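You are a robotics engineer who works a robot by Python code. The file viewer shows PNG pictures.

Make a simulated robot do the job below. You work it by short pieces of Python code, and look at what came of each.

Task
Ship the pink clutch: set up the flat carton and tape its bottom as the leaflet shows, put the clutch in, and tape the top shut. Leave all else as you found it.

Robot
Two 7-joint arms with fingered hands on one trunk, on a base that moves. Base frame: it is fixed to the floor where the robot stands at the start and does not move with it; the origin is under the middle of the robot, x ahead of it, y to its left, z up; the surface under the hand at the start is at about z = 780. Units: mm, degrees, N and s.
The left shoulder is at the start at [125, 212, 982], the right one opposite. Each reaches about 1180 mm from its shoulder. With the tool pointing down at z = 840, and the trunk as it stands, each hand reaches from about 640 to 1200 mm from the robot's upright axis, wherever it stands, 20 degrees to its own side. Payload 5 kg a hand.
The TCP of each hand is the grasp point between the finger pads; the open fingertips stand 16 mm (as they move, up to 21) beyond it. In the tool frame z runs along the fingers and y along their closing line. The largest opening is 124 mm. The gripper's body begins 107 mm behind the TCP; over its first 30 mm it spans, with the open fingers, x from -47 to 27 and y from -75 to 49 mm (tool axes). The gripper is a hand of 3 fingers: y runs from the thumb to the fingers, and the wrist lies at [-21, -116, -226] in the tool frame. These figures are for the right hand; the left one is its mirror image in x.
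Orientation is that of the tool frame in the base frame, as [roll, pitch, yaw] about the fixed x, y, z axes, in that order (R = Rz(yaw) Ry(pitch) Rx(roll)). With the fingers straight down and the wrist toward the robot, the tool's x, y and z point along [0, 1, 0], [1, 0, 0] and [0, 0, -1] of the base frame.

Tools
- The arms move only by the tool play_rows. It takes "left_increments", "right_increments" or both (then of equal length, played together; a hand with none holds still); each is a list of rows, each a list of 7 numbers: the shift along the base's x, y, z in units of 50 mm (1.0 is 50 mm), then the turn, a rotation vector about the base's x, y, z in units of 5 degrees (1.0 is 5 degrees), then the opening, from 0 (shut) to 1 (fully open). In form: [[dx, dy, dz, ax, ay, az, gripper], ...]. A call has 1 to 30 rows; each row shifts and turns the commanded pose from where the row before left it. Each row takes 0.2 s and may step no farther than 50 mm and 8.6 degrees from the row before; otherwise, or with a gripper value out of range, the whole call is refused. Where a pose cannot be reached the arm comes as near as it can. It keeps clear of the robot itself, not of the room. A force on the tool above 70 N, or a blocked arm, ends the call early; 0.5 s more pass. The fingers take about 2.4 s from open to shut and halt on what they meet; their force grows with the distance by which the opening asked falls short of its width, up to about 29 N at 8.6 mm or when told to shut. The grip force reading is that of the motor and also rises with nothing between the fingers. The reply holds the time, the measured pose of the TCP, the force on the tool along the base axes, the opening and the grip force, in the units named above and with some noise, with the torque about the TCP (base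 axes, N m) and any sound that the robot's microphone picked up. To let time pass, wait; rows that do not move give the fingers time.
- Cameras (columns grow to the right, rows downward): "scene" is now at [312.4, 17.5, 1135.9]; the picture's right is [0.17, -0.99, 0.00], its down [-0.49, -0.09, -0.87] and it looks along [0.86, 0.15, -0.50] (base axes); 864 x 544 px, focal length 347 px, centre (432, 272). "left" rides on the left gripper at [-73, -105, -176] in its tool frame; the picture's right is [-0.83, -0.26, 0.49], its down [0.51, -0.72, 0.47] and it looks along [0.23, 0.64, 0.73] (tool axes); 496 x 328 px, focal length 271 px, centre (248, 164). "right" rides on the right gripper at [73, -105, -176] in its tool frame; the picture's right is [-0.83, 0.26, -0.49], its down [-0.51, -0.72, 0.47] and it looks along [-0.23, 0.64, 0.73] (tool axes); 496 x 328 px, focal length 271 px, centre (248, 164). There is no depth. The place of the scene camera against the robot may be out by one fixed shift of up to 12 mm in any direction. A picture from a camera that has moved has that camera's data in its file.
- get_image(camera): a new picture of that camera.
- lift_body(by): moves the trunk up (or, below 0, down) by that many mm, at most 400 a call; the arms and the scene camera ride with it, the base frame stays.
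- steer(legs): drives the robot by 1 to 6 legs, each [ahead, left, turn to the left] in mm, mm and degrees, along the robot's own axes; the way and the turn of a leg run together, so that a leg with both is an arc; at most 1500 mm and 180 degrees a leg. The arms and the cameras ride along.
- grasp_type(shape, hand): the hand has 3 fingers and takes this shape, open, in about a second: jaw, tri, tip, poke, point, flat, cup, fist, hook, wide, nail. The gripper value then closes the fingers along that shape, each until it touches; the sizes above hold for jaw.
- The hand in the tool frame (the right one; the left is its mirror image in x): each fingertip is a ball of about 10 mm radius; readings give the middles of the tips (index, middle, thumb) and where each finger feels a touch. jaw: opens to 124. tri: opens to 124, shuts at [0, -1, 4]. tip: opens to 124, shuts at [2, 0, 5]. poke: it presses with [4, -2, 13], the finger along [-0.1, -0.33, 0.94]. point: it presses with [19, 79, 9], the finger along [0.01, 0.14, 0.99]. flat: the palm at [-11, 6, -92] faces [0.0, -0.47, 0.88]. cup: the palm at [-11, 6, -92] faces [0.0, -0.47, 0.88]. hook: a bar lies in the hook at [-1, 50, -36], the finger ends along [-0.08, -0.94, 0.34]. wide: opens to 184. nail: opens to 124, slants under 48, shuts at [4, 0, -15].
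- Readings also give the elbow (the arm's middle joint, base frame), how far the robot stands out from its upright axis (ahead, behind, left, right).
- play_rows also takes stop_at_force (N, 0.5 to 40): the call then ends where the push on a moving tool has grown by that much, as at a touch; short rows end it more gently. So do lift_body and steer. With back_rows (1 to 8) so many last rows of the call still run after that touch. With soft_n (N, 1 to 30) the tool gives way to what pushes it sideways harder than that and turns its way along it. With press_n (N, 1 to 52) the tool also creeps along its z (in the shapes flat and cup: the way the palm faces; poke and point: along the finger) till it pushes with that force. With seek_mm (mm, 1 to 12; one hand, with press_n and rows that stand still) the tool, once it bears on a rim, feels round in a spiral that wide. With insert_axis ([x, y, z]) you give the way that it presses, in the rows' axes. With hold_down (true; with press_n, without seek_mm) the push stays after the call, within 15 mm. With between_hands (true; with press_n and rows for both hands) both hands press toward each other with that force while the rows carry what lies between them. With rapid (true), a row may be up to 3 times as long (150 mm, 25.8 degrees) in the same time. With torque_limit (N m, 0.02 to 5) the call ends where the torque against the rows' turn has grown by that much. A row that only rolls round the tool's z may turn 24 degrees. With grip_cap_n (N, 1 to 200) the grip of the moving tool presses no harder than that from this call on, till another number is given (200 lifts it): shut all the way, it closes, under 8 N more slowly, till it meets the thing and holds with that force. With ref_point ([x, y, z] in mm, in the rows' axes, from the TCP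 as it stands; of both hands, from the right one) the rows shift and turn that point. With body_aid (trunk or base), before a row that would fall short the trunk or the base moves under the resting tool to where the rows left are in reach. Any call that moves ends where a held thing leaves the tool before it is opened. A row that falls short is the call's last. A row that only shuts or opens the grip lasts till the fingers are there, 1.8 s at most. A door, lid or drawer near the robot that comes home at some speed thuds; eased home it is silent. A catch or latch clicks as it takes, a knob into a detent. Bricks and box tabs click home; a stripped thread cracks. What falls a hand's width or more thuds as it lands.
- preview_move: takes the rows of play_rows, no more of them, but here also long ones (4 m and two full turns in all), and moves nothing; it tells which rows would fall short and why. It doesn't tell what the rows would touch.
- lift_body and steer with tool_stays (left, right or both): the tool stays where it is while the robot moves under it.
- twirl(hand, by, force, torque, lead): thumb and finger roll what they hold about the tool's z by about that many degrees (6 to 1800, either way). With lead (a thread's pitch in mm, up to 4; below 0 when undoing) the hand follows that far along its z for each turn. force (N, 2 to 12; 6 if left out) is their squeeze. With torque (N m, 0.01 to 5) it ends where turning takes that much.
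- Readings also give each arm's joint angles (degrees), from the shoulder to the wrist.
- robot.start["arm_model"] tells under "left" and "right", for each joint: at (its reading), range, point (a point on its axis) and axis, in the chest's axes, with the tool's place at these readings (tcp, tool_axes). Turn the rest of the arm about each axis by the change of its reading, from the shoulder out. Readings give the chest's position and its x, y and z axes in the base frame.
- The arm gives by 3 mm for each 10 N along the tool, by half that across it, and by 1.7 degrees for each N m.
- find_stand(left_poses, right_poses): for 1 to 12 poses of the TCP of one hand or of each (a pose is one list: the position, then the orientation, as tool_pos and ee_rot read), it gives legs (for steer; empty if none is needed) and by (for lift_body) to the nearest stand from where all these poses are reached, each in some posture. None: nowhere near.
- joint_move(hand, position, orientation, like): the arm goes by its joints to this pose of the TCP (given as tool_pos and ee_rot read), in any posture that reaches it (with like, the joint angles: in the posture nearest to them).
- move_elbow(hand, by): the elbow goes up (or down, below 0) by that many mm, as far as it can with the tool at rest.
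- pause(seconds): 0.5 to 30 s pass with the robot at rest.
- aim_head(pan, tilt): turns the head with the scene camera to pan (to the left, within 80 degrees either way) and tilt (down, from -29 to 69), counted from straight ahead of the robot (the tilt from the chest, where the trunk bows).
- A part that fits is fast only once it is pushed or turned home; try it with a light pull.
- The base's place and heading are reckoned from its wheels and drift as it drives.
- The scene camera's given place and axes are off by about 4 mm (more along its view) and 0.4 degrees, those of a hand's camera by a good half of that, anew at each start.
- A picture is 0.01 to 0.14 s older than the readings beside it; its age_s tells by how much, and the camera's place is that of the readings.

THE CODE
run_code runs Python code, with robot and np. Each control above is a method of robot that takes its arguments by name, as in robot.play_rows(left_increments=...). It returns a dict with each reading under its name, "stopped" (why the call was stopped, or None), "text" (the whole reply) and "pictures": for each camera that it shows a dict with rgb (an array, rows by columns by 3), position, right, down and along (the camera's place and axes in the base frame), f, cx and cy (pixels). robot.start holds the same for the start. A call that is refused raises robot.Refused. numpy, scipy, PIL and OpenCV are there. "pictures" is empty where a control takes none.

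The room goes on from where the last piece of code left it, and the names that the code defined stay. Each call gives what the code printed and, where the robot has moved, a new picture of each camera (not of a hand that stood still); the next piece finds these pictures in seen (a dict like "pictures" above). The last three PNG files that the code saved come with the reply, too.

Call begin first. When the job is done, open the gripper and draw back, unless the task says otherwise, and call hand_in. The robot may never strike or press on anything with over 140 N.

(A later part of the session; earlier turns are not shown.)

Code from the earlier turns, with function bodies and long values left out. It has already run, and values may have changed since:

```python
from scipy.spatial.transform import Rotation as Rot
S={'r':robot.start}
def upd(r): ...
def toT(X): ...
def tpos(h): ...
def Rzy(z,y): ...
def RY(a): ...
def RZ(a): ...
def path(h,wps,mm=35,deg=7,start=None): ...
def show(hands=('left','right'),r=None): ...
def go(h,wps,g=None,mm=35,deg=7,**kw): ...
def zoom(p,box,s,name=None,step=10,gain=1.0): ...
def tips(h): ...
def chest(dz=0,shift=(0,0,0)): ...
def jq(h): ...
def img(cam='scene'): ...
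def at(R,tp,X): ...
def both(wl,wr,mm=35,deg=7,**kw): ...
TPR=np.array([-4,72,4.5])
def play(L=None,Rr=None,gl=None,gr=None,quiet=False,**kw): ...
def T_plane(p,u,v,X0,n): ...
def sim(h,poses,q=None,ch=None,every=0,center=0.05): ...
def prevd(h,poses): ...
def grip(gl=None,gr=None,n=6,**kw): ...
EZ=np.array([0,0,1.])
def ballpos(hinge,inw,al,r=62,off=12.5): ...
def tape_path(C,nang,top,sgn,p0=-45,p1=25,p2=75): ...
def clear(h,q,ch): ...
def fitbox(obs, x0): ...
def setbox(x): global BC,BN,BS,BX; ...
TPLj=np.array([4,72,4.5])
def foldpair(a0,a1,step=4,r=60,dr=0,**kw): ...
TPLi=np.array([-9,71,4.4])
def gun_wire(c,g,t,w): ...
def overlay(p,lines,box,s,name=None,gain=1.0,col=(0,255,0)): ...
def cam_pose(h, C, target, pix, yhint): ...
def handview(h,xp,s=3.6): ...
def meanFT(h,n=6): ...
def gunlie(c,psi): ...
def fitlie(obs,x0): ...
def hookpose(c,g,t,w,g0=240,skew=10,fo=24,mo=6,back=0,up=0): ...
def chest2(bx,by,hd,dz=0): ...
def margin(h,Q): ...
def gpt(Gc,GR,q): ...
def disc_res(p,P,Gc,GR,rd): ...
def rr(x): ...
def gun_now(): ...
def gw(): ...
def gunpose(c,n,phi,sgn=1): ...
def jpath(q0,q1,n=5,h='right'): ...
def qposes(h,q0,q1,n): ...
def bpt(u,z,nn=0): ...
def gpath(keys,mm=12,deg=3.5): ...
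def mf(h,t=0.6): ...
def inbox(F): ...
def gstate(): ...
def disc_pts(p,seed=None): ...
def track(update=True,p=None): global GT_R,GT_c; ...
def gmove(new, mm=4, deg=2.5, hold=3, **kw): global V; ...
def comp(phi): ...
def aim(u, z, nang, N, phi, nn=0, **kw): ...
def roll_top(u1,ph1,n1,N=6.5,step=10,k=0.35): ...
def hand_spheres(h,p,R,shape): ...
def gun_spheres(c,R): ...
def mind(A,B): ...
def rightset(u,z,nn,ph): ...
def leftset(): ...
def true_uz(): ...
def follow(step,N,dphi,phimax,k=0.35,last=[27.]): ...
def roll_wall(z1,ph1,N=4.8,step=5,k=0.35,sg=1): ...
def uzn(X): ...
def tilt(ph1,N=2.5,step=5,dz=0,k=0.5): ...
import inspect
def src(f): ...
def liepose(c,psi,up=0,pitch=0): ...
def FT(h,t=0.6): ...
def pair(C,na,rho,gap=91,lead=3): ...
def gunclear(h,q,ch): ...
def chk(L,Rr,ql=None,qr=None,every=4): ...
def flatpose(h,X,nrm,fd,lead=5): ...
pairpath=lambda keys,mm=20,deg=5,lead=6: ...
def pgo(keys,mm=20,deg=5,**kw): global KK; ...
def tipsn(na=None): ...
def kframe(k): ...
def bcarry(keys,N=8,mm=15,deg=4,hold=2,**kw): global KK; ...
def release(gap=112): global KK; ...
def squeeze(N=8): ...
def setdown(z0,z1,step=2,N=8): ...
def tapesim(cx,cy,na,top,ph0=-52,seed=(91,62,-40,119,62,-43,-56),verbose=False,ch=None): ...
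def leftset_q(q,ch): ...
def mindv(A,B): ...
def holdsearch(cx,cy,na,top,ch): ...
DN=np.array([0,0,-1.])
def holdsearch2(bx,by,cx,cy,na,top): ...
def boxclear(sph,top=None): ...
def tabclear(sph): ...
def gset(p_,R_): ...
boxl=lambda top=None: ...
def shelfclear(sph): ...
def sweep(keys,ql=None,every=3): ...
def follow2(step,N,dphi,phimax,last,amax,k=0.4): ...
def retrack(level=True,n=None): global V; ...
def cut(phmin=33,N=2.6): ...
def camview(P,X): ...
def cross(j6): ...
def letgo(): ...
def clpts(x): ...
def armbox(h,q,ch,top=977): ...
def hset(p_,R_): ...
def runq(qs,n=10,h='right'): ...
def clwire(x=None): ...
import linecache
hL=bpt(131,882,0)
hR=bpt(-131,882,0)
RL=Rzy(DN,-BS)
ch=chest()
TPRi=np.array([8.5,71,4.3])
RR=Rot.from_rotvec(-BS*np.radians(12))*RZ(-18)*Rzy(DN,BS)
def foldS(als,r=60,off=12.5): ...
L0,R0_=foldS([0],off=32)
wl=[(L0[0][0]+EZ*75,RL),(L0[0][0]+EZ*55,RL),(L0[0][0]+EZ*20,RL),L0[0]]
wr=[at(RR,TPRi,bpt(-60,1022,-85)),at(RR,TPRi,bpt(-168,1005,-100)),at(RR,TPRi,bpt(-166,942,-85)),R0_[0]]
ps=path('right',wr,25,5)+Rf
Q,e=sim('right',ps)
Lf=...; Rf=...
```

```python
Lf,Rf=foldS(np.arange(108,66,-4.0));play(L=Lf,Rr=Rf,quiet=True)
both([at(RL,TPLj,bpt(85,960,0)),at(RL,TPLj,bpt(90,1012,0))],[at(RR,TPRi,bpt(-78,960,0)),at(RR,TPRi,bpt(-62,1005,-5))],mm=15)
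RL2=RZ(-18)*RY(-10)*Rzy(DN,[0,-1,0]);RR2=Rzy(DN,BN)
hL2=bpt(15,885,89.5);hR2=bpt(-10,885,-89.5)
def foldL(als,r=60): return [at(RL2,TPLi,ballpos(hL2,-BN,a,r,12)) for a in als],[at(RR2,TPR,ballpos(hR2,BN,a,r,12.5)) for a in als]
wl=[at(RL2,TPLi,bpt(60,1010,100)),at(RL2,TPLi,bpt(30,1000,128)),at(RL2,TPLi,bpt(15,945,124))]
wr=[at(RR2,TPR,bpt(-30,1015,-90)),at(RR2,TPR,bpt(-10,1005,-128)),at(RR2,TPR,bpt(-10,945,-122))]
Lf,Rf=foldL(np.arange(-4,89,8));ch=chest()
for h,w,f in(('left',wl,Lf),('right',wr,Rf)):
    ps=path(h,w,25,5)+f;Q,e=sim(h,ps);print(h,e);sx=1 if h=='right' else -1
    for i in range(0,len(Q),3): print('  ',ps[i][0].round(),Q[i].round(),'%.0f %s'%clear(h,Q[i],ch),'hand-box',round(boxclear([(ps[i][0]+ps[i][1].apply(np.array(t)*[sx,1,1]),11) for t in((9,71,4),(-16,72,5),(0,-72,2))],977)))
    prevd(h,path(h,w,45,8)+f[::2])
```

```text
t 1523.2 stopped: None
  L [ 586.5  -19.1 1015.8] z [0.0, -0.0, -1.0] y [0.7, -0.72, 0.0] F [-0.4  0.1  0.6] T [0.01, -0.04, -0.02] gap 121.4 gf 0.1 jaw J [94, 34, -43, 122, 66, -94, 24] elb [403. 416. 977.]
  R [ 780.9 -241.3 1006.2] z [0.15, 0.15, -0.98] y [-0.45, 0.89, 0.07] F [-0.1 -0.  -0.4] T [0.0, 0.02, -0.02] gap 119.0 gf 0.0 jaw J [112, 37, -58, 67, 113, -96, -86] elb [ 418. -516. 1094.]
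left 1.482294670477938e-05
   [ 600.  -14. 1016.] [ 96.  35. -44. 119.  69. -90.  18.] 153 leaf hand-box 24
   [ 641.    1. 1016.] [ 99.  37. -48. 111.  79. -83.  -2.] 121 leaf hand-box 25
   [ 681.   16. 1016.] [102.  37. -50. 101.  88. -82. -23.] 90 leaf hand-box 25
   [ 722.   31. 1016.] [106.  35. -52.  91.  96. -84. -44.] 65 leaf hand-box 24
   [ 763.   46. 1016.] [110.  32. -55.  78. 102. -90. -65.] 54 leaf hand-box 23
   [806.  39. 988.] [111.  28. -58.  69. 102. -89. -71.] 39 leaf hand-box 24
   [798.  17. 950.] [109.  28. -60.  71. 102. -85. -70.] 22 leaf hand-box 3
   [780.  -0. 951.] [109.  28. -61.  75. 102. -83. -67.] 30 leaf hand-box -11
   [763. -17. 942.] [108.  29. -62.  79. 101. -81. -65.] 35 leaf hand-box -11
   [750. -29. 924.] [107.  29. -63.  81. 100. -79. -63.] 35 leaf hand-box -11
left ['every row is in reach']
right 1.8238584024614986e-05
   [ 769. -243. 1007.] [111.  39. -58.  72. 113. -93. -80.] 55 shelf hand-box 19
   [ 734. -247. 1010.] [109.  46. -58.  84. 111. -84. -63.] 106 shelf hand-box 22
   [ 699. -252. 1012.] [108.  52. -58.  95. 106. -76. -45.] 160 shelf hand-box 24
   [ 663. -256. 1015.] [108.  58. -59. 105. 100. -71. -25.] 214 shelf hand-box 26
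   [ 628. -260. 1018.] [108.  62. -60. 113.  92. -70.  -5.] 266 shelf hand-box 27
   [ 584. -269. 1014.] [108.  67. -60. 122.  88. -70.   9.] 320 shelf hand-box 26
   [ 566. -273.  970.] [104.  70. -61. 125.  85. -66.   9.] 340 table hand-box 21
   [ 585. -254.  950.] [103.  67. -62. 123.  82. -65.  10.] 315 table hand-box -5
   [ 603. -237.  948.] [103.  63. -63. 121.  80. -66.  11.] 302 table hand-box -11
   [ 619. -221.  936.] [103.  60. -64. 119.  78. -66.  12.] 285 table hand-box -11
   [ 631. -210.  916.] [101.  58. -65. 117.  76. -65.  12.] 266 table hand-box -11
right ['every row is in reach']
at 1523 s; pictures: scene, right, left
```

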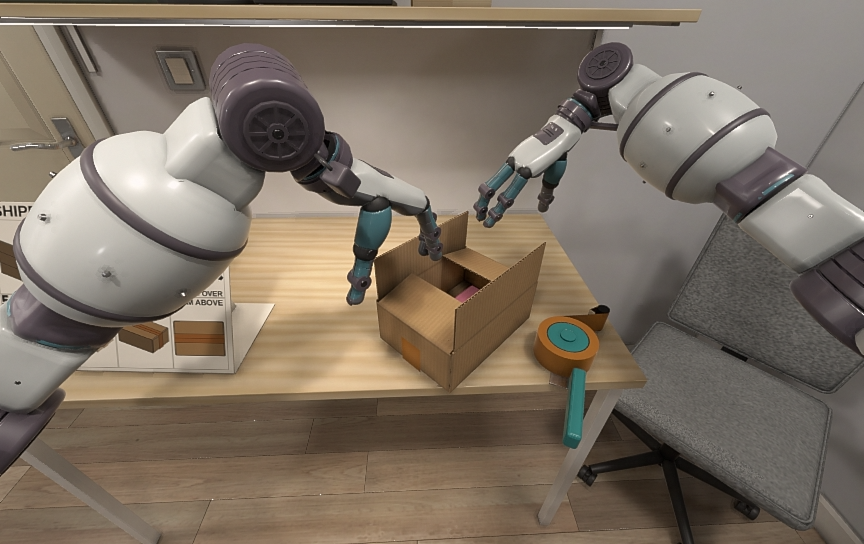

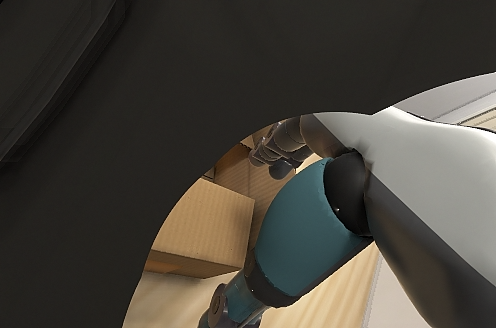

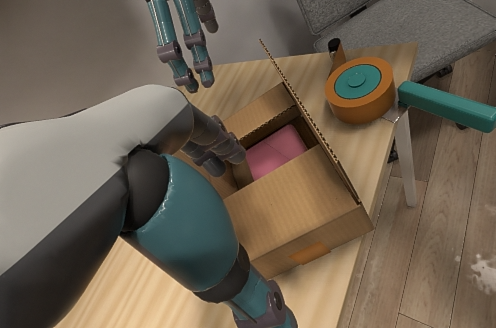

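```python
exec(inspect.getsource(clear).replace('(690,290,780)','(690,280,780)').replace('(610,290,780)','(610,280,780)'))
for i in range(2): r=upd(robot.move_elbow(hand='left',by=90))
print(jq('left').round(),toT(r['left_elbow']).round())
both(wl[:2],wr[:2],mm=20,deg=5)
print(clear('left',jq('left'),chest()))
if toT(S['r']['left_elbow'])[2]<1150: r=upd(robot.move_elbow(hand='left',by=70));print(jq('left').round(),toT(r['left_elbow']).round())
both(wl[2:],wr[2:],mm=15,deg=5)
print(clear('left',jq('left'),chest()),[uzn(t) for t in tips('left')[:2]],[uzn(t) for t in tips('right')[:2]])
```

```text
[121.  46. -75. 122.  77. -70.  32.] [ 389.  490. 1144.]
t 1529.8 stopped: None
  L [ 802.4   43.9 1006.7] z [0.16, -0.05, -0.98] y [-0.3, -0.95, 0.0] F [-0.6  0.1 -0.2] T [0.0, 0.03, 0.04] gap 121.4 gf 0.0 jaw J [117, 31, -68, 69, 110, -84, -72] elb [ 455.  383. 1117.]
  R [ 566.9 -273.6 1009.7] z [-0.0, 0.0, -1.0] y [0.72, 0.69, 0.0] F [ 0.2 -0.   0.1] T [-0.04, -0.02, -0.01] gap 119.0 gf 0.0 jaw J [109, 70, -62, 124, 89, -68, 10] elb [ 214. -688. 1120.]
(np.float64(31.67317193431502), 'shelf')
[129.  33. -90.  69. 126. -75. -77.] [ 449.  394. 1192.]
t 1532.4 stopped: None
  L [812.3  31.2 949.5] z [0.16, -0.06, -0.98] y [-0.31, -0.95, 0.0] F [ 0.5 -0.6 -0.1] T [0.0, 0.0, -0.01] gap 121.4 gf 0.0 jaw J [126, 31, -91, 68, 126, -72, -80] elb [ 459.  383. 1164.]
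  R [ 565.4 -272.1  948.4] z [-0.01, -0.0, -1.0] y [0.72, 0.69, -0.01] F [-0.4  0.5  0.8] T [-0.04, 0.04, 0.0] gap 119.0 gf 0.1 jaw J [105, 70, -65, 125, 84, -64, 10] elb [ 203. -691. 1102.]
(np.float64(46.052981988060765), 'leaf') [array([ 15.3, 944.7, 125.1]), array([ -5.8, 947.5, 135.8])] [array([   2.8,  944.5, -125.4]), array([ -21.6,  943.3, -126.2])]
at 1532 s; pictures: scene, right, left
```

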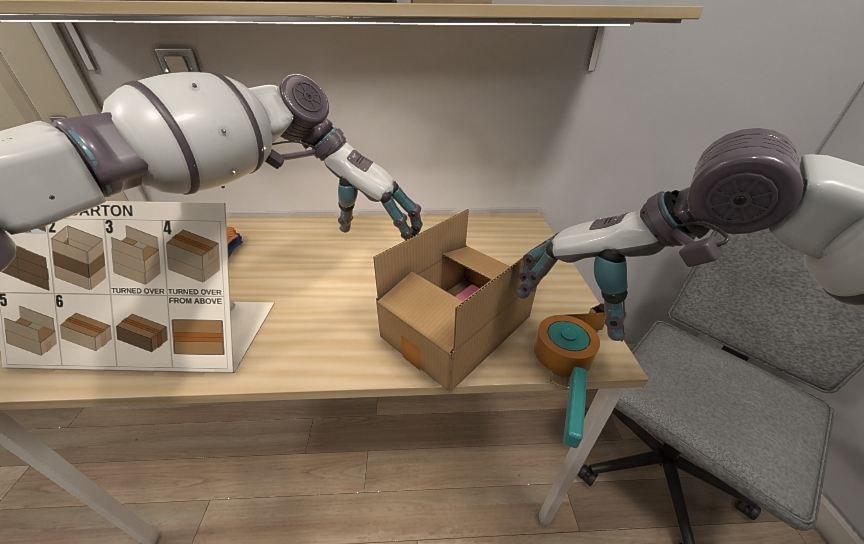

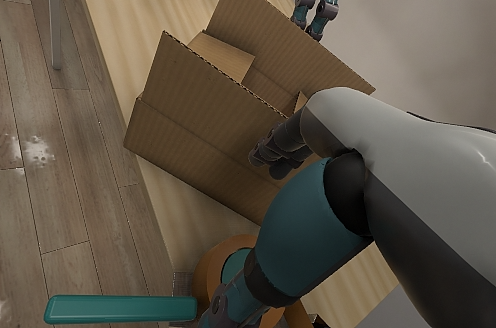

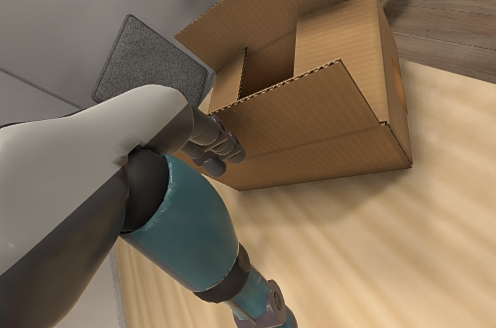

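```python
p=img('scene');pr=img('right');pl=img('left')
print(uzn(T_plane(p,411,271,bpt(0,0,85),BN)),uzn(T_plane(p,443,250,bpt(0,0,85),BN)),uzn(T_plane(pr,204,30.5,bpt(0,0,85),BN)),uzn(T_plane(pl,246,47,bpt(0,0,-85),BN)))
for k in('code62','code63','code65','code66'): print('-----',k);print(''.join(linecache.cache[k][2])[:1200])
zoom(p,(360,195,560,395),5,'z.png')
```

```text
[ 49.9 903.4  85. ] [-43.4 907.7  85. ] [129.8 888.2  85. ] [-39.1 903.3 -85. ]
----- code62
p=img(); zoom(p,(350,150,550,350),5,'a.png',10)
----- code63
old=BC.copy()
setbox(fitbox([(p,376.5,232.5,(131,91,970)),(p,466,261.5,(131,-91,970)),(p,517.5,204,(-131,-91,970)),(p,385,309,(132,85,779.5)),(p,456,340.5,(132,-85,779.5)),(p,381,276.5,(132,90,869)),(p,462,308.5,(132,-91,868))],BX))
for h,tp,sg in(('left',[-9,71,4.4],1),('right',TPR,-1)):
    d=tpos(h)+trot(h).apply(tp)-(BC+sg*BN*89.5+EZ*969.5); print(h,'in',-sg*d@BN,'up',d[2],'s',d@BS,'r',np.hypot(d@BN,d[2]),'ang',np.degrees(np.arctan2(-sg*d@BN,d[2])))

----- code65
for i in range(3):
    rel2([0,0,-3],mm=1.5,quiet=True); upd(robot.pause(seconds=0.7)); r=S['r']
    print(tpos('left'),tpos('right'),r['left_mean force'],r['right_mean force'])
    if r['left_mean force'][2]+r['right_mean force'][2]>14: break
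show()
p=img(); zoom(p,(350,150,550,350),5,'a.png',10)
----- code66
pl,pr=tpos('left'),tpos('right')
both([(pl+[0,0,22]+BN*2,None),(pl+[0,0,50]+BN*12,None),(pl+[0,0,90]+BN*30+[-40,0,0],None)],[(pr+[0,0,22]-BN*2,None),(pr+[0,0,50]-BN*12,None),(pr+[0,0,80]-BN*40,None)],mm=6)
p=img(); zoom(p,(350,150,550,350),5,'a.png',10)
at 1532 s; pictures: z.png
```

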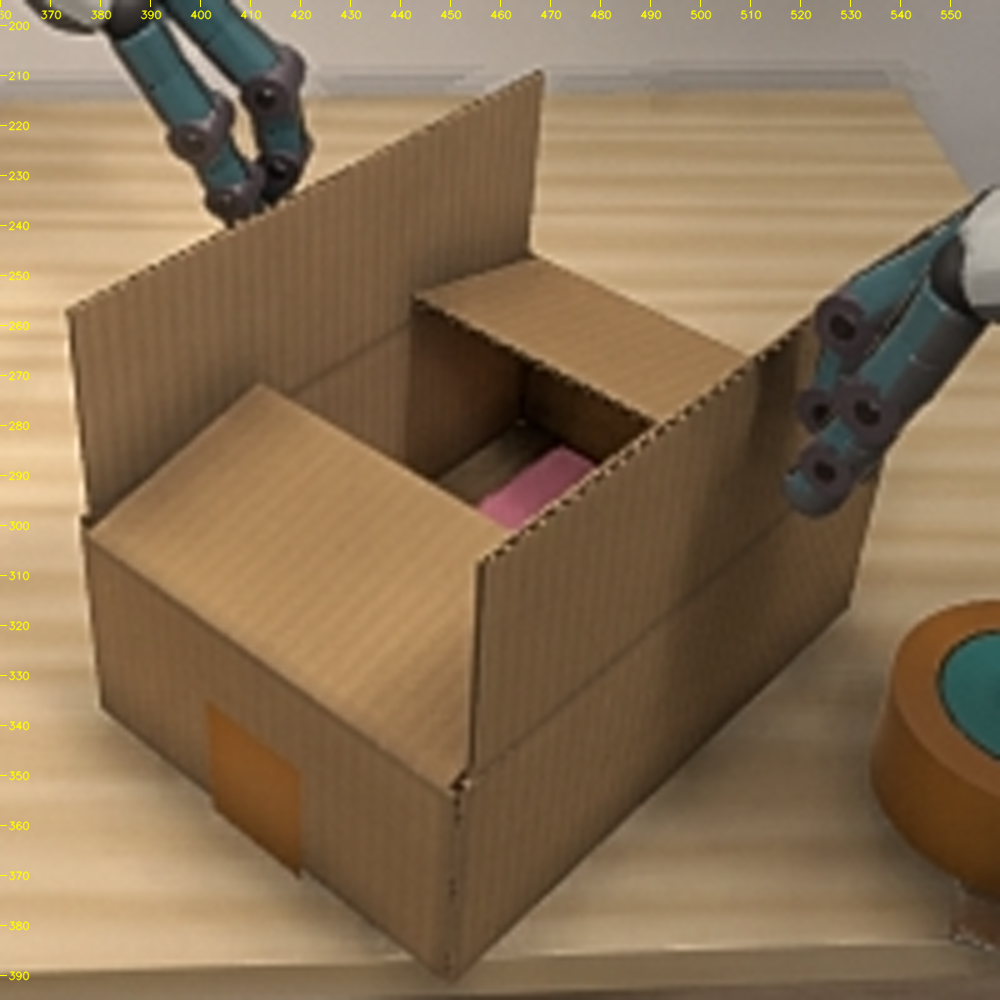

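```python
go('right',[(tpos('right')+EZ*62,None)],mm=20,quiet=True)
go('right',[(bpt(30,1012,-60),RR2),(bpt(68,1005,5),RR2)],g=0,mm=12,quiet=True);grip(gr=0,n=3,quiet=True)
print([uzn(t) for t in tips('right')])
for u in(68,-60):
    go('right',[(bpt(u,935,5),RR2)],mm=15,quiet=True)
    go('right',[(bpt(u,862,5),RR2)],mm=5,stop_at_force=7,quiet=True);print(uzn(tpos('right')),inbox(FT('right',1.0)[0]),S['r'].get('right_touch'))
    go('right',[(bpt(u,935,5),RR2)],mm=8,quiet=True)
go('right',[(bpt(-40,1012,0),RR2)],mm=18)
p=img('scene');zoom(p,(360,195,560,395),5,'z.png')
```

```text
[array([ 78.3, 998.5,   9.7]), array([  53.3, 1000.5,    7.6]), array([  69.3, 1000.4,   -0.3])]
[ 69.1 866.1   2.5] [-0.8 -0.3  3.9] None
[-60.7 864.6   2.7] [ 0.5 -0.   4.3] None
t 1558.0 stopped: None
  R [ 729.9 -160.6 1010.4] z [0.0, -0.0, -1.0] y [0.72, 0.7, -0.0] F [-0.1  0.5  0.8] T [0.0, 0.0, 0.03] gap 0.0 gf 29.4 jaw J [114, 45, -67, 100, 81, -71, 9] elb [ 380. -573. 1105.]
at 1558 s; pictures: scene, right, z.png
```

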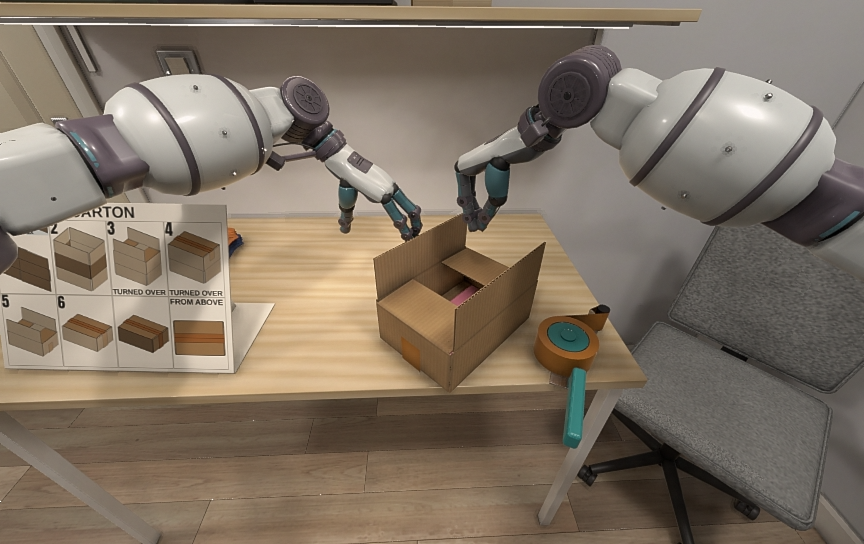

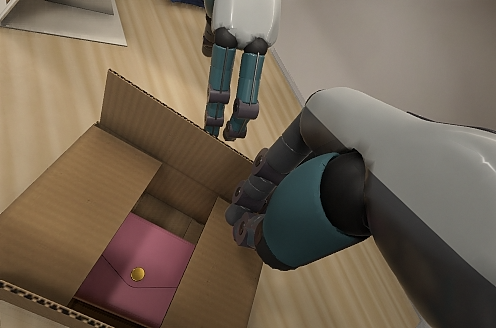

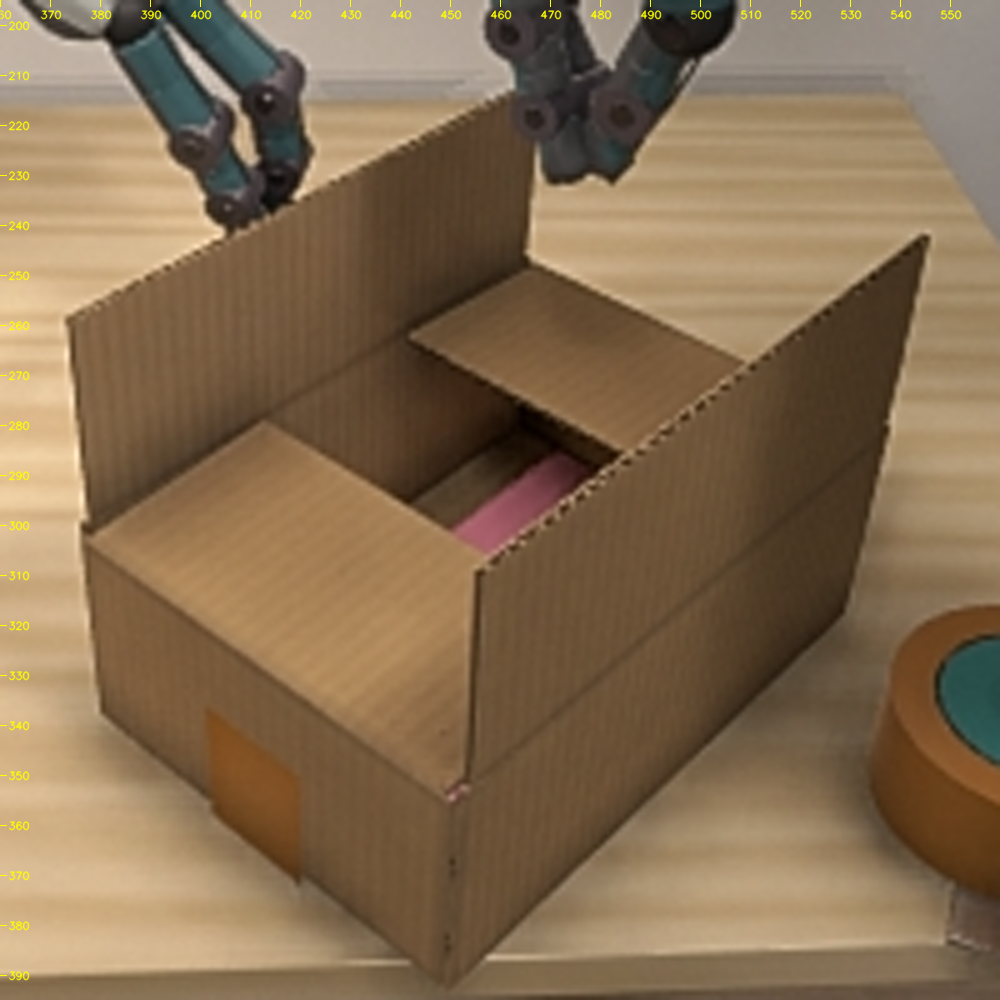

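```python
import inspect
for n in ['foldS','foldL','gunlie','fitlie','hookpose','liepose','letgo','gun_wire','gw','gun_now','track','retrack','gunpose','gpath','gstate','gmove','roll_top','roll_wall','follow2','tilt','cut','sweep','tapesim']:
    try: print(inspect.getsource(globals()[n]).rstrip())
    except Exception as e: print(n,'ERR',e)
np.set_printoptions(precision=3,suppress=True,linewidth=160)
for n in ['TOP','T0','BX','BC','BN','BS','hL2','hR2','TPR','TPRi','TPLj','TPLi','RL2','RR2','RH3','GT_c','GT_R','GT_c_old','GT_R_old','GUN0','GG','GT','Rpick','G','GL']:
    print(n,globals().get(n))
```

```text
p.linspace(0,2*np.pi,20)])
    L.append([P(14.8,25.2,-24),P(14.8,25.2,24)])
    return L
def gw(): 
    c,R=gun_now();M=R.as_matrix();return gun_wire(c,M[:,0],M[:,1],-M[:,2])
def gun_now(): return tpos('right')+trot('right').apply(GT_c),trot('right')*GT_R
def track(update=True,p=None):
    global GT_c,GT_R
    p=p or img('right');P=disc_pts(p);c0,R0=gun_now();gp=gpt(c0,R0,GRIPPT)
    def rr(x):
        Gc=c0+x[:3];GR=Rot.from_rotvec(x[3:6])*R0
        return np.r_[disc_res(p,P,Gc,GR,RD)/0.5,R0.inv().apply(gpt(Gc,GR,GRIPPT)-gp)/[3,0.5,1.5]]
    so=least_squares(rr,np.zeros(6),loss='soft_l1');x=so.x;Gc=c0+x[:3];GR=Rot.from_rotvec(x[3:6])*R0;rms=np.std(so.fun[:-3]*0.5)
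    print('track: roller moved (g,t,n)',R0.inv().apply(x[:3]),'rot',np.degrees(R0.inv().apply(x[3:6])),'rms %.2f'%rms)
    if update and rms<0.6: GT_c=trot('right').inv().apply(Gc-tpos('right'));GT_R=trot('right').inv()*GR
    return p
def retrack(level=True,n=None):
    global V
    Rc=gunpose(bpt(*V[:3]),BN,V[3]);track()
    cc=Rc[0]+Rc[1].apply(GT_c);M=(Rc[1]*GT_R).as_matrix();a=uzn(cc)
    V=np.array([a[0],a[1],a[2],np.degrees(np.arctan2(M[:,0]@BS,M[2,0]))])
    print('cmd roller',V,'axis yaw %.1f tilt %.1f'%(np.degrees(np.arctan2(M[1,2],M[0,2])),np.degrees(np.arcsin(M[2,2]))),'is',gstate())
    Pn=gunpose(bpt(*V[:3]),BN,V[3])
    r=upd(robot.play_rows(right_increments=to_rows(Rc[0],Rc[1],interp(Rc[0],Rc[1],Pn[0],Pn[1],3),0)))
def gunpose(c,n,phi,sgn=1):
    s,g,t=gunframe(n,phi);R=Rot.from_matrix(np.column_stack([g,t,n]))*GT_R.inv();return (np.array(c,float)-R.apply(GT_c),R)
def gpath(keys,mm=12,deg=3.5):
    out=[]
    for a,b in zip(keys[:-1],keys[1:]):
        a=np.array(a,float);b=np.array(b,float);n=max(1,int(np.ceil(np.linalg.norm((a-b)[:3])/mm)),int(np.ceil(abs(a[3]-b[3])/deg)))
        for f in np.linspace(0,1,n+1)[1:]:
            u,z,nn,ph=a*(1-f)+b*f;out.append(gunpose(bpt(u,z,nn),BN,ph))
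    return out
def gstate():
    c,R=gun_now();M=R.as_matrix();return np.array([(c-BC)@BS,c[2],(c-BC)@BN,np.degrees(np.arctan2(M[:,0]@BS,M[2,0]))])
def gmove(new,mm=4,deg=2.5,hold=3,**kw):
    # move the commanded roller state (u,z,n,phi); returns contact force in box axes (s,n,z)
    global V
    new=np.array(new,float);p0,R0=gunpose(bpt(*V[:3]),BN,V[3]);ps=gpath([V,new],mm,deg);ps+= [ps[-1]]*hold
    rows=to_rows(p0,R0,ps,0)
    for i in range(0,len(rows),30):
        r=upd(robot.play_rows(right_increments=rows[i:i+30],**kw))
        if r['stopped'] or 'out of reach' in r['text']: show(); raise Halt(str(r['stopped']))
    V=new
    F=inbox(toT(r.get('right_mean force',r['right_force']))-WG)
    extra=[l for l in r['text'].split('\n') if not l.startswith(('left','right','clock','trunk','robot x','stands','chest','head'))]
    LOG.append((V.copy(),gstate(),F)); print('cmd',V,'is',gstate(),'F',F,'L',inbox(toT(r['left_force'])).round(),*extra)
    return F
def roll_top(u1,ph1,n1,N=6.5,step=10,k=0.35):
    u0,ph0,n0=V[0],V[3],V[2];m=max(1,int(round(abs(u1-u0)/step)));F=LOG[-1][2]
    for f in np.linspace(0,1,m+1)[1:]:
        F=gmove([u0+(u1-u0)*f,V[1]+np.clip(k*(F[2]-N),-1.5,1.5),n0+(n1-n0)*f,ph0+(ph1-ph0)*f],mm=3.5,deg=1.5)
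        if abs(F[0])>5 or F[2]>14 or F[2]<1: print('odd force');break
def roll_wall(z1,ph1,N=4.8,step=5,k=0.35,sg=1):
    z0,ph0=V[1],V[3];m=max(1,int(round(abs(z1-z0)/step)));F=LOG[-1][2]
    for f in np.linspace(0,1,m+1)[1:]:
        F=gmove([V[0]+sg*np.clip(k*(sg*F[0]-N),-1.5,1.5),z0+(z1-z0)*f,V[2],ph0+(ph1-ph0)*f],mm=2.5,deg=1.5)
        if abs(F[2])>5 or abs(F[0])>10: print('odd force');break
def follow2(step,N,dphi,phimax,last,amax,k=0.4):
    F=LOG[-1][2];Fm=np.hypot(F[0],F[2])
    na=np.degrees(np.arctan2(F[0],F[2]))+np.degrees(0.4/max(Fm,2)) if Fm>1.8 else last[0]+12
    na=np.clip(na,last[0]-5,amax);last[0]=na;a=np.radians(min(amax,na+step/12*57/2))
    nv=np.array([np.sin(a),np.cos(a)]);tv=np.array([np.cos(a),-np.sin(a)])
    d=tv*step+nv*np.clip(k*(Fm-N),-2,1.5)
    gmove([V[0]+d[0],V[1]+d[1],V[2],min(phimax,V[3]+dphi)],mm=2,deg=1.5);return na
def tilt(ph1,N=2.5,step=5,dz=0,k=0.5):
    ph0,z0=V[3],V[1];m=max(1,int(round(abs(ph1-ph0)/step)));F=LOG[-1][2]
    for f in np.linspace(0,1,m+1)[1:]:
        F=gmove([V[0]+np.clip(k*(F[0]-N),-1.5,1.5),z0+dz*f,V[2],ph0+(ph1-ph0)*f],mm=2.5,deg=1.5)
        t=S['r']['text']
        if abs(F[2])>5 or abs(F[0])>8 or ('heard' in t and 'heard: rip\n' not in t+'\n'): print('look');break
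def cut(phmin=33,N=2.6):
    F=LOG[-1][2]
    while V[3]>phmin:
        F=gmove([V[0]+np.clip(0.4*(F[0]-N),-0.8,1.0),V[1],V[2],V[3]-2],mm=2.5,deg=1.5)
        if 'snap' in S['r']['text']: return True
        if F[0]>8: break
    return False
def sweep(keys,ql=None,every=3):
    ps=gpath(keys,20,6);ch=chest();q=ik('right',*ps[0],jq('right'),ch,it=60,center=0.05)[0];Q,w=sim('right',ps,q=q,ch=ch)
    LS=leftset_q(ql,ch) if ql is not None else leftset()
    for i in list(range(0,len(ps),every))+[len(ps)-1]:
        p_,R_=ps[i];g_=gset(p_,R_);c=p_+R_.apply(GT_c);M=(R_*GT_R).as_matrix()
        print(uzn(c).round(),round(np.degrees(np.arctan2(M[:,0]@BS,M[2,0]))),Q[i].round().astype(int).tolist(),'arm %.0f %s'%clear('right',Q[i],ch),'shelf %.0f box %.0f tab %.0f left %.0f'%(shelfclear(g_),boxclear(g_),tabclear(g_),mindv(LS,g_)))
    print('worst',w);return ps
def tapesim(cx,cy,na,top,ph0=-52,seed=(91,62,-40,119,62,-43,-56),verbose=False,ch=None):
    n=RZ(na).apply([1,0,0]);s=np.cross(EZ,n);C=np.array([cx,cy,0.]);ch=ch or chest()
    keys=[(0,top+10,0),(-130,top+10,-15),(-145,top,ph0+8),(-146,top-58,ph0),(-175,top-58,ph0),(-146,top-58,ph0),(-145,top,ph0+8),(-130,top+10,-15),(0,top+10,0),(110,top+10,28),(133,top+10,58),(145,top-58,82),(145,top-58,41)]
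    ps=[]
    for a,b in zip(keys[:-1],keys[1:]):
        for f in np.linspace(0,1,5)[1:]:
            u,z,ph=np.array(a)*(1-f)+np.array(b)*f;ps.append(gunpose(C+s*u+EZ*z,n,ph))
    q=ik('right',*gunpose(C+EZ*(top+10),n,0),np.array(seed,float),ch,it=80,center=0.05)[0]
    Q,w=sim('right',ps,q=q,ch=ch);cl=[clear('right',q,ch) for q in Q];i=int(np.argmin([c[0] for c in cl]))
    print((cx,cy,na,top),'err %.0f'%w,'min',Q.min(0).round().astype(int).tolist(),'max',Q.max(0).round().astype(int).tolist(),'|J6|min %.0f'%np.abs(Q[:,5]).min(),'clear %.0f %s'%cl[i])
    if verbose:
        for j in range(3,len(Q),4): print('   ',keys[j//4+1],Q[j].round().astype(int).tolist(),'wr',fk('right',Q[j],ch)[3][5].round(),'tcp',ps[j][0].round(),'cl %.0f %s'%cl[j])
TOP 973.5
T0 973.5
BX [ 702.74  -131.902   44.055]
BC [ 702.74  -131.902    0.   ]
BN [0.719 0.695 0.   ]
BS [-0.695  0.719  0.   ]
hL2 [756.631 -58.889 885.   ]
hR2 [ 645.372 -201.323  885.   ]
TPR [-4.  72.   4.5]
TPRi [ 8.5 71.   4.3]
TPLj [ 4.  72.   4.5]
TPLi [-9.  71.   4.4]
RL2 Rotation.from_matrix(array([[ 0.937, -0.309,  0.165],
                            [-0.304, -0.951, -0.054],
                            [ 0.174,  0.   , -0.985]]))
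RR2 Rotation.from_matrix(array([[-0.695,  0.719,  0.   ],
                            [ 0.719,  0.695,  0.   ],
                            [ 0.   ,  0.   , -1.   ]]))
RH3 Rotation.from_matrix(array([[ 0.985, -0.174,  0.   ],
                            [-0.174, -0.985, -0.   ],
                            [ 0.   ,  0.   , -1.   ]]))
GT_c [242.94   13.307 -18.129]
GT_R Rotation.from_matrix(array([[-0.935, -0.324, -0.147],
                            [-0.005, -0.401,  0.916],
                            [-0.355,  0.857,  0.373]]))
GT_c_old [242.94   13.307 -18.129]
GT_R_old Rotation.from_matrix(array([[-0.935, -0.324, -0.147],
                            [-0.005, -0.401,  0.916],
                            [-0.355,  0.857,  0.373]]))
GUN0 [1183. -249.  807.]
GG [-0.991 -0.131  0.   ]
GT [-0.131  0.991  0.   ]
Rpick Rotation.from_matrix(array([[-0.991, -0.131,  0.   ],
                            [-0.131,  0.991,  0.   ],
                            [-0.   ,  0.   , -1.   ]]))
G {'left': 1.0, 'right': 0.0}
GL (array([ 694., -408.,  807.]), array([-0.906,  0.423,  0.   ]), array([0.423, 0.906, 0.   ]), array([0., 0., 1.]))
at 1558 s; pictures: none, as the robot has not moved
```

```python
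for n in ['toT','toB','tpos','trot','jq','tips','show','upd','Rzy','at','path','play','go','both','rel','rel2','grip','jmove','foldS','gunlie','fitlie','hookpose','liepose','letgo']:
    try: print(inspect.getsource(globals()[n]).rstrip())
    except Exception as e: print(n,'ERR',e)
p=img('scene');zoom(p,(200,100,700,500),2,'a.png',20);show()
```

```text
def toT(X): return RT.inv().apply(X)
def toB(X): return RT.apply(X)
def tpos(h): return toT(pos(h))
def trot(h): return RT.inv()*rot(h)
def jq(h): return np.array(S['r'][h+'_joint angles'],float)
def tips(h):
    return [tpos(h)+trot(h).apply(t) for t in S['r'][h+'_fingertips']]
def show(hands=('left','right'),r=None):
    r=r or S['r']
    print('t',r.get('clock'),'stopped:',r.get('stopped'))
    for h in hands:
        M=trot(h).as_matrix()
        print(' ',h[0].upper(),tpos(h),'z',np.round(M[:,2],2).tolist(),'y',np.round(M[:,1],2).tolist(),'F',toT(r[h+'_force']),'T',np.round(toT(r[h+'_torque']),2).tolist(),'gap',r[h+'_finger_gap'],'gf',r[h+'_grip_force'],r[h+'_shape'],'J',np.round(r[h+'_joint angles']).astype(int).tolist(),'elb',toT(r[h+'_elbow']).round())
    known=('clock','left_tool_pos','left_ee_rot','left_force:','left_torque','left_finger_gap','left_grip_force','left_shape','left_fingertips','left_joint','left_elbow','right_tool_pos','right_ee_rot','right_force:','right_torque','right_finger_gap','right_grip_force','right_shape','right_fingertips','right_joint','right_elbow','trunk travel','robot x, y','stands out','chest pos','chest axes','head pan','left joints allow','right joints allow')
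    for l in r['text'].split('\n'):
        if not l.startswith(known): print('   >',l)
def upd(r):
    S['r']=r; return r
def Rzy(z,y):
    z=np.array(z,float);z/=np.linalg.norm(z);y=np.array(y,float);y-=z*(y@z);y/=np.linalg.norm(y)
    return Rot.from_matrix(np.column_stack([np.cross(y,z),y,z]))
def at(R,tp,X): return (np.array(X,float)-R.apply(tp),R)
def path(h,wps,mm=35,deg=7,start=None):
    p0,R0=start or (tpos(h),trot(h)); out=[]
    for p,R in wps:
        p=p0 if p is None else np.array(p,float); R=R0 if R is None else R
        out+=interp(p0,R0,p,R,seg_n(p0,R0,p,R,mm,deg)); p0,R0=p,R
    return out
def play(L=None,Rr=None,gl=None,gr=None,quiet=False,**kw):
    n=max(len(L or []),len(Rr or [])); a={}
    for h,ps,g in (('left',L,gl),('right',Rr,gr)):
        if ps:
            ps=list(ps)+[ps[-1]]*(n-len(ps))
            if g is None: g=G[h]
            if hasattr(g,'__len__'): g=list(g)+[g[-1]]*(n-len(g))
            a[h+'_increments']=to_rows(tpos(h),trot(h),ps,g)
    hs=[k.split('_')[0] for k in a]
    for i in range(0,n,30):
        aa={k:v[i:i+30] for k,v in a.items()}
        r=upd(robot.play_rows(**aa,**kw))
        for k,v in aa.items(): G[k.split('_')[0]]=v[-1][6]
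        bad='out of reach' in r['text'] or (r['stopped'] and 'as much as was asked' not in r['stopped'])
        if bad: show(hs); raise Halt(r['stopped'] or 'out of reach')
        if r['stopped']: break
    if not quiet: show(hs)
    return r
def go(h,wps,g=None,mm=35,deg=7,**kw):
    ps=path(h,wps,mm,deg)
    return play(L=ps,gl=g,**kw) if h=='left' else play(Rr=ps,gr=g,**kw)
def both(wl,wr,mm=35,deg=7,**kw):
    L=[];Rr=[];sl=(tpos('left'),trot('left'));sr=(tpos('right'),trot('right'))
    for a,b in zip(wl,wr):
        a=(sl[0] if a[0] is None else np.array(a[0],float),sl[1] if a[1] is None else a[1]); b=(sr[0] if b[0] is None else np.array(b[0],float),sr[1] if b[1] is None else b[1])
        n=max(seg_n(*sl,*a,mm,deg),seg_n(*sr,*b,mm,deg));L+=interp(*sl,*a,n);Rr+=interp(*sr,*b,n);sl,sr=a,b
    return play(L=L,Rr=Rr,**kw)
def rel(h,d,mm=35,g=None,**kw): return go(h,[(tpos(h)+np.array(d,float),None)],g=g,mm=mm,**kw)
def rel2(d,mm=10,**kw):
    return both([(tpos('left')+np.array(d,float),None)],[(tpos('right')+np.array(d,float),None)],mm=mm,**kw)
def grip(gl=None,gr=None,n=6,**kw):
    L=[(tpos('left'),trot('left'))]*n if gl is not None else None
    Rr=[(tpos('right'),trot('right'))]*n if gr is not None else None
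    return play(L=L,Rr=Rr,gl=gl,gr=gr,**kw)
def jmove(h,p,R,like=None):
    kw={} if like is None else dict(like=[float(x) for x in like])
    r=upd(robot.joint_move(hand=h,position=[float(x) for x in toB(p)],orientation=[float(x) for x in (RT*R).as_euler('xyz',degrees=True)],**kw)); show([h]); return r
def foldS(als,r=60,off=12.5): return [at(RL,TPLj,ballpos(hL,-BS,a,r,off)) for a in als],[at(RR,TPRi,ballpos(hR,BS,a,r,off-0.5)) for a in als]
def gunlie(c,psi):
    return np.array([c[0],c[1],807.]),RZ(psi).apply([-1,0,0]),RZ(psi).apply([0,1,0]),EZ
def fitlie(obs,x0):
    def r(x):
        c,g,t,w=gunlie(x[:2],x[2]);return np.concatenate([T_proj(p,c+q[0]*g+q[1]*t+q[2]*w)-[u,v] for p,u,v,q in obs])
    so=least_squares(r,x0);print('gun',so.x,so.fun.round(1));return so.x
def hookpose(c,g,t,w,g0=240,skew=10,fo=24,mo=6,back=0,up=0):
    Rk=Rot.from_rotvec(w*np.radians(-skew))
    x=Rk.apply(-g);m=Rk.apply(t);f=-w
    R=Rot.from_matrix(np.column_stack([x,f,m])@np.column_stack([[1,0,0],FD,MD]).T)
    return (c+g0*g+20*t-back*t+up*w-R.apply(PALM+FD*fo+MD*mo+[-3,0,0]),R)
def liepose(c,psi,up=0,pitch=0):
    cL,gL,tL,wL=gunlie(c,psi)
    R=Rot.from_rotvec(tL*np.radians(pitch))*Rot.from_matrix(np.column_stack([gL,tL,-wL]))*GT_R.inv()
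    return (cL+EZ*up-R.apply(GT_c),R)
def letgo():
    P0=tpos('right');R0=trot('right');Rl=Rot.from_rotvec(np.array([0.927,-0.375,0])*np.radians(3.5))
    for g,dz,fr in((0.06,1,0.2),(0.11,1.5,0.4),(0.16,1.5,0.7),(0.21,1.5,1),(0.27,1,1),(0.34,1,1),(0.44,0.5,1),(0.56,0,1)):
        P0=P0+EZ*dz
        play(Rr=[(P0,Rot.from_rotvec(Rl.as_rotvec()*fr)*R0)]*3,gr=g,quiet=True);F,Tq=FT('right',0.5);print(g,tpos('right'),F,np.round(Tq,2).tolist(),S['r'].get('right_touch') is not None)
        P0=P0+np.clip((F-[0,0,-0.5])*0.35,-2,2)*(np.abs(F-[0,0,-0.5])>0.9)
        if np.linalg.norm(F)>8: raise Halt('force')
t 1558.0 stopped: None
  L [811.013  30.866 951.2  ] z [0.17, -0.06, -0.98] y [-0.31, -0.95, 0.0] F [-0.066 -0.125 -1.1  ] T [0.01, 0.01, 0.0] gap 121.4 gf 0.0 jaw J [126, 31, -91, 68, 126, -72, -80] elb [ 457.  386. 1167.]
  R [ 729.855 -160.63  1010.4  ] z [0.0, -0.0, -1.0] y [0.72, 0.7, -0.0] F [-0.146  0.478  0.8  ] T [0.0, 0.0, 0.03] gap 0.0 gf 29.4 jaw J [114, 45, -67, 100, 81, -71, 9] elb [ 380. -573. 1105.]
at 1558 s; pictures: a.png
```

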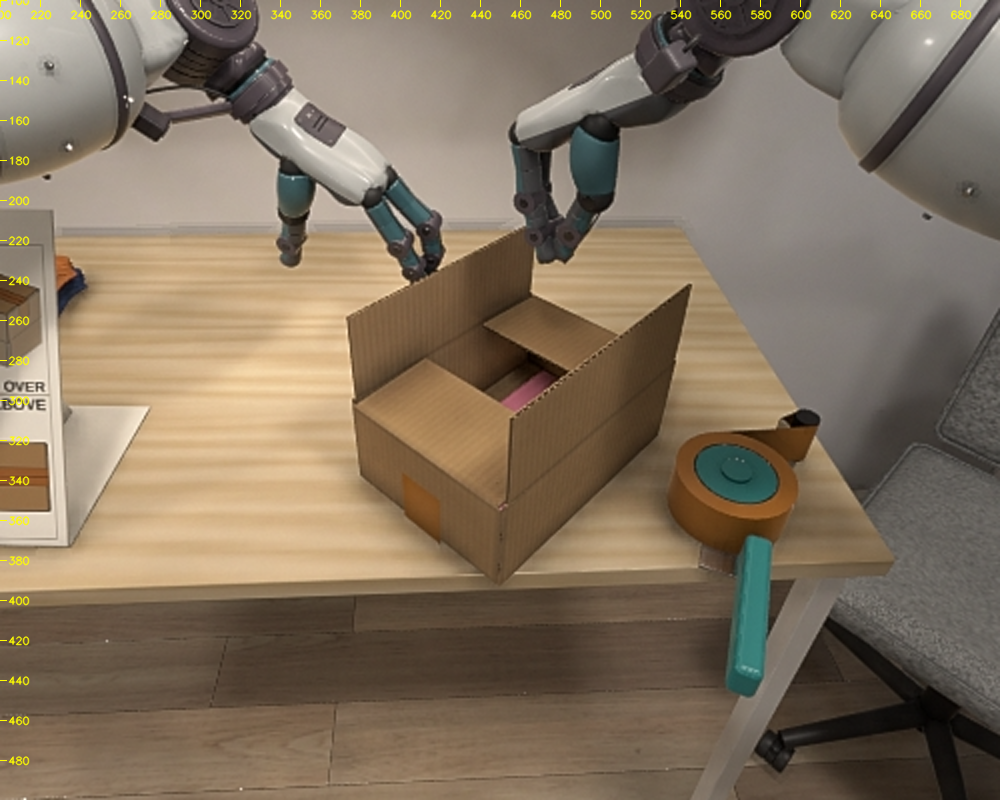

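```python
wr=[at(RR2,TPR,bpt(-30,1015,-90)),at(RR2,TPR,bpt(-10,1005,-128)),at(RR2,TPR,bpt(-10,945,-122))]
ps=path('right',wr,20,6)
Q,w=sim('right',ps,every=2);print(w)
als=list(range(-12,87,7))
Lf,Rf=foldL(als)
Q2,w2=sim('right',Rf,q=Q[-1],every=4);print(w2)
Q3,w3=sim('left',Lf,every=4);print(w3)
for a,l,r_ in zip(als,Lf,Rf):
    print(a,uzn(l[0]+l[1].apply(TPLi)).round(),uzn(r_[0]+r_[1].apply(TPR)).round(), round(mindv(hand_spheres('left',l[0],l[1],'jaw'),hand_spheres('right',r_[0],r_[1],'jaw'))))
print([uzn(t).round() for t in tips('left')])
```

```text
0 [113.  48. -66. 103.  81. -71.   9.] err 0 0 elb [ 366. -583. 1105.] wr [ 647. -267. 1237.]
2 [112.  52. -65. 107.  82. -71.  10.] err 0 0 elb [ 341. -608. 1105.] wr [ 619. -290. 1239.]
4 [112.  56. -64. 111.  84. -71.  10.] err 0 0 elb [ 313. -630. 1107.] wr [ 592. -313. 1241.]
6 [111.  60. -63. 115.  86. -71.   9.] err 0 0 elb [ 283. -652. 1109.] wr [ 564. -336. 1243.]
8 [110.  65. -62. 119.  88. -70.   8.] err 0 0 elb [ 251. -671. 1113.] wr [ 536. -359. 1245.]
10 [109.  68. -61. 123.  88. -69.   9.] err 0 0 elb [ 225. -684. 1115.] wr [ 509. -367. 1238.]
12 [107.  70. -61. 125.  87. -67.   9.] err 0 0 elb [ 210. -691. 1111.] wr [ 496. -370. 1220.]
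14 [104.  70. -62. 125.  84. -65.   9.] err 0 0 elb [ 207. -691. 1102.] wr [ 498. -368. 1190.]
15 [103.  70. -63. 125.  83. -64.   9.] err 0 0 elb [ 207. -691. 1097.] wr [ 499. -367. 1175.]
4.163762548809143e-06
0 [102.  69. -63. 124.  82. -64.  10.] err 0 0 elb [ 214. -687. 1094.] wr [ 505. -362. 1171.]
4 [103.  65. -63. 122.  81. -65.  11.] err 0 0 elb [ 244. -671. 1086.] wr [ 526. -341. 1176.]
8 [103.  61. -64. 119.  79. -66.  12.] err 0 0 elb [ 269. -656. 1077.] wr [ 546. -322. 1167.]
12 [102.  59. -65. 118.  76. -65.  12.] err 0 0 elb [ 284. -644. 1064.] wr [ 561. -307. 1145.]
14 [101.  58. -65. 117.  75. -64.  12.] err 0 0 elb [ 287. -641. 1058.] wr [ 565. -303. 1132.]
3.959866438686165e-06
0 [124.  31. -88.  70. 123. -72. -77.] err 0 0 elb [ 457.  388. 1157.] wr [ 822.  139. 1173.]
4 [119.  32. -80.  75. 115. -74. -71.] err 0 0 elb [ 455.  390. 1128.] wr [ 801.  118. 1178.]
8 [115.  31. -75.  79. 110. -74. -67.] err 0 0 elb [ 453.  390. 1102.] wr [ 781.   99. 1168.]
12 [112.  31. -73.  82. 107. -74. -65.] err 0 0 elb [ 451.  388. 1077.] wr [ 766.   85. 1147.]
14 [110.  31. -72.  82. 105. -73. -64.] err 0 0 elb [ 449.  387. 1065.] wr [ 762.   81. 1133.]
1.669362886497999e-05
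-12 [ 15. 941. 114.] [ -10.  941. -114.] 230
-5 [ 15. 944. 107.] [ -10.  944. -107.] 216
2 [ 15. 945.  99.] [ -10.  945. -100.] 202
9 [ 15. 946.  92.] [-10. 946. -92.] 187
16 [ 15. 946.  84.] [-10. 946. -85.] 172
23 [ 15. 945.  77.] [-10. 945. -78.] 158
30 [ 15. 943.  70.] [-10. 943. -70.] 144
37 [ 15. 940.  63.] [-10. 940. -63.] 130
44 [ 15. 936.  56.] [-10. 937. -57.] 117
51 [ 15. 932.  50.] [-10. 932. -51.] 105
58 [ 15. 927.  45.] [-10. 927. -45.] 94
65 [ 15. 921.  40.] [-10. 922. -40.] 85
72 [ 15. 915.  36.] [-10. 915. -36.] 77
79 [ 15. 908.  33.] [-10. 909. -33.] 71
86 [ 15. 901.  30.] [-10. 902. -31.] 66
[array([ 16., 946., 124.]), array([ -5., 949., 135.]), array([ 76., 949., 254.])]
at 1558 s; pictures: none, as the robot has not moved
```

```python
grip(gr=1.0,n=8,quiet=True)
go('right',wr,mm=20,deg=6)
print(clear('left',jq('left'),chest()),[uzn(t).round() for t in tips('right')])
Lf,Rf=foldL([-12,-5,2,9,16,23,30,37,44])
play(L=Lf,Rr=Rf)
print(clear('left',jq('left'),chest()))
```

```text
t 1564.3 stopped: None
  R [ 565.911 -270.148  948.5  ] z [0.0, 0.0, -1.0] y [0.72, 0.7, 0.0] F [-0.816  0.273 -0.6  ] T [-0.01, -0.01, 0.0] gap 119.4 gf 0.1 jaw J [104, 70, -65, 125, 83, -63, 9] elb [ 204. -693. 1104.]
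(np.float64(48.63869668963977), 'leaf') [array([   5.,  945., -123.]), array([ -19.,  944., -123.]), array([  -4.,  946., -266.])]
t 1566.5 stopped: None
  L [766.263 -16.696 944.9  ] z [0.17, -0.06, -0.98] y [-0.3, -0.95, 0.0] F [5.389 4.262 1.8  ] T [-0.06, 0.03, 0.28] gap 120.9 gf 0.0 jaw J [125, 32, -91, 78, 122, -66, -71] elb [ 452.  397. 1162.]
  R [ 614.389 -226.57   944.2  ] z [0.0, 0.0, -1.0] y [0.72, 0.69, 0.0] F [-4.492 -3.778  3.4  ] T [0.06, -0.07, 0.01] gap 122.0 gf 0.0 jaw J [105, 62, -66, 119, 79, -65, 12] elb [ 269. -656. 1088.]
   > left_touch: [[-13.0, 75.2, 14.1], -, -]
   > right_touch: [[13.7, 78.1, 11.0], [-12.9, 77.2, 12.7], -]
(np.float64(58.86010990832159), 'leaf')
at 1566 s; pictures: scene, right, left
```

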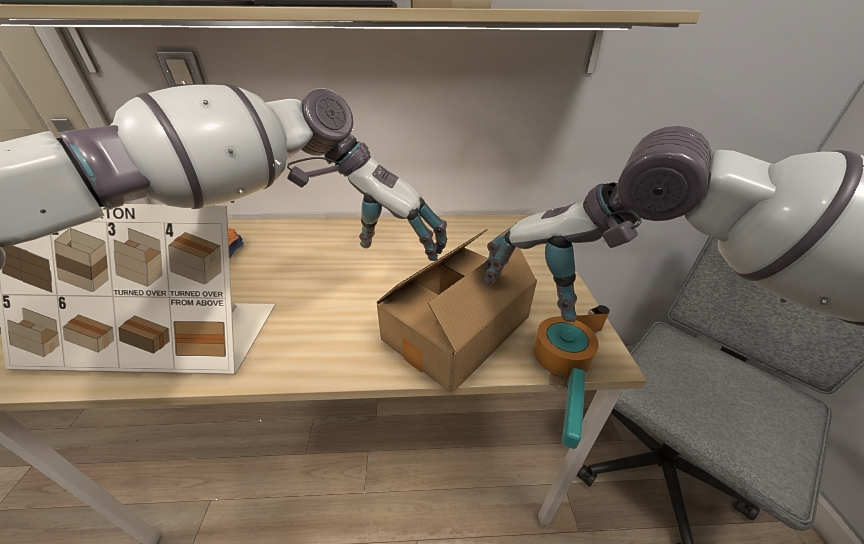

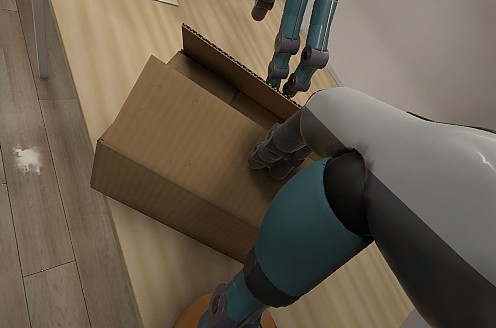

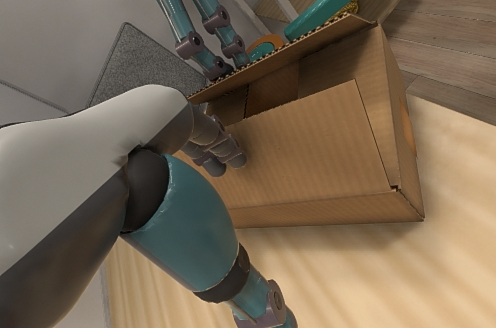

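```python
Lf,Rf=foldL([50,56,62,68,73,78,82,86])
play(L=Lf,Rr=Rf)
print(clear('left',jq('left'),chest()))
print([uzn(t).round(1) for t in tips('left')],[uzn(t).round(1) for t in tips('right')])
print(inbox(FT('left')[0]),inbox(FT('right')[0]))
p=img('scene');zoom(p,(340,200,620,440),3.5,'a.png',20)
```

```text
t 1568.7 stopped: None
  L [742.674 -35.306 906.5  ] z [0.16, -0.06, -0.99] y [-0.32, -0.95, 0.01] F [0.696 2.513 3.9  ] T [-0.26, 0.15, -0.03] gap 120.8 gf 0.0 jaw J [124, 32, -93, 82, 121, -62, -70] elb [ 450.  394. 1151.]
  R [ 635.415 -206.757  909.7  ] z [0.01, 0.01, -1.0] y [0.72, 0.69, 0.01] F [-0.008 -0.316  3.6  ] T [0.19, -0.28, -0.01] gap 123.0 gf 0.1 jaw J [104, 58, -69, 117, 76, -62, 13] elb [ 288. -646. 1070.]
   > left_touch: [[-15.3, 74.2, 13.0], -, -]
   > right_touch: [-, [-12.6, 79.0, 14.5], -]
(np.float64(45.86763191294965), 'leaf')
[array([ 19.2, 900.4,  33.2]), array([ -4.9, 904.6,  39.3]), array([ 75.2, 904.2, 159.5])] [array([  2. , 905.6, -32.5]), array([-23. , 906.2, -25.5]), array([  -6.4,  906.7, -171.8])]
[1.549 0.331 4.47 ] [-0.547  1.203  4.   ]
at 1570 s; pictures: scene, right, left, a.png
```

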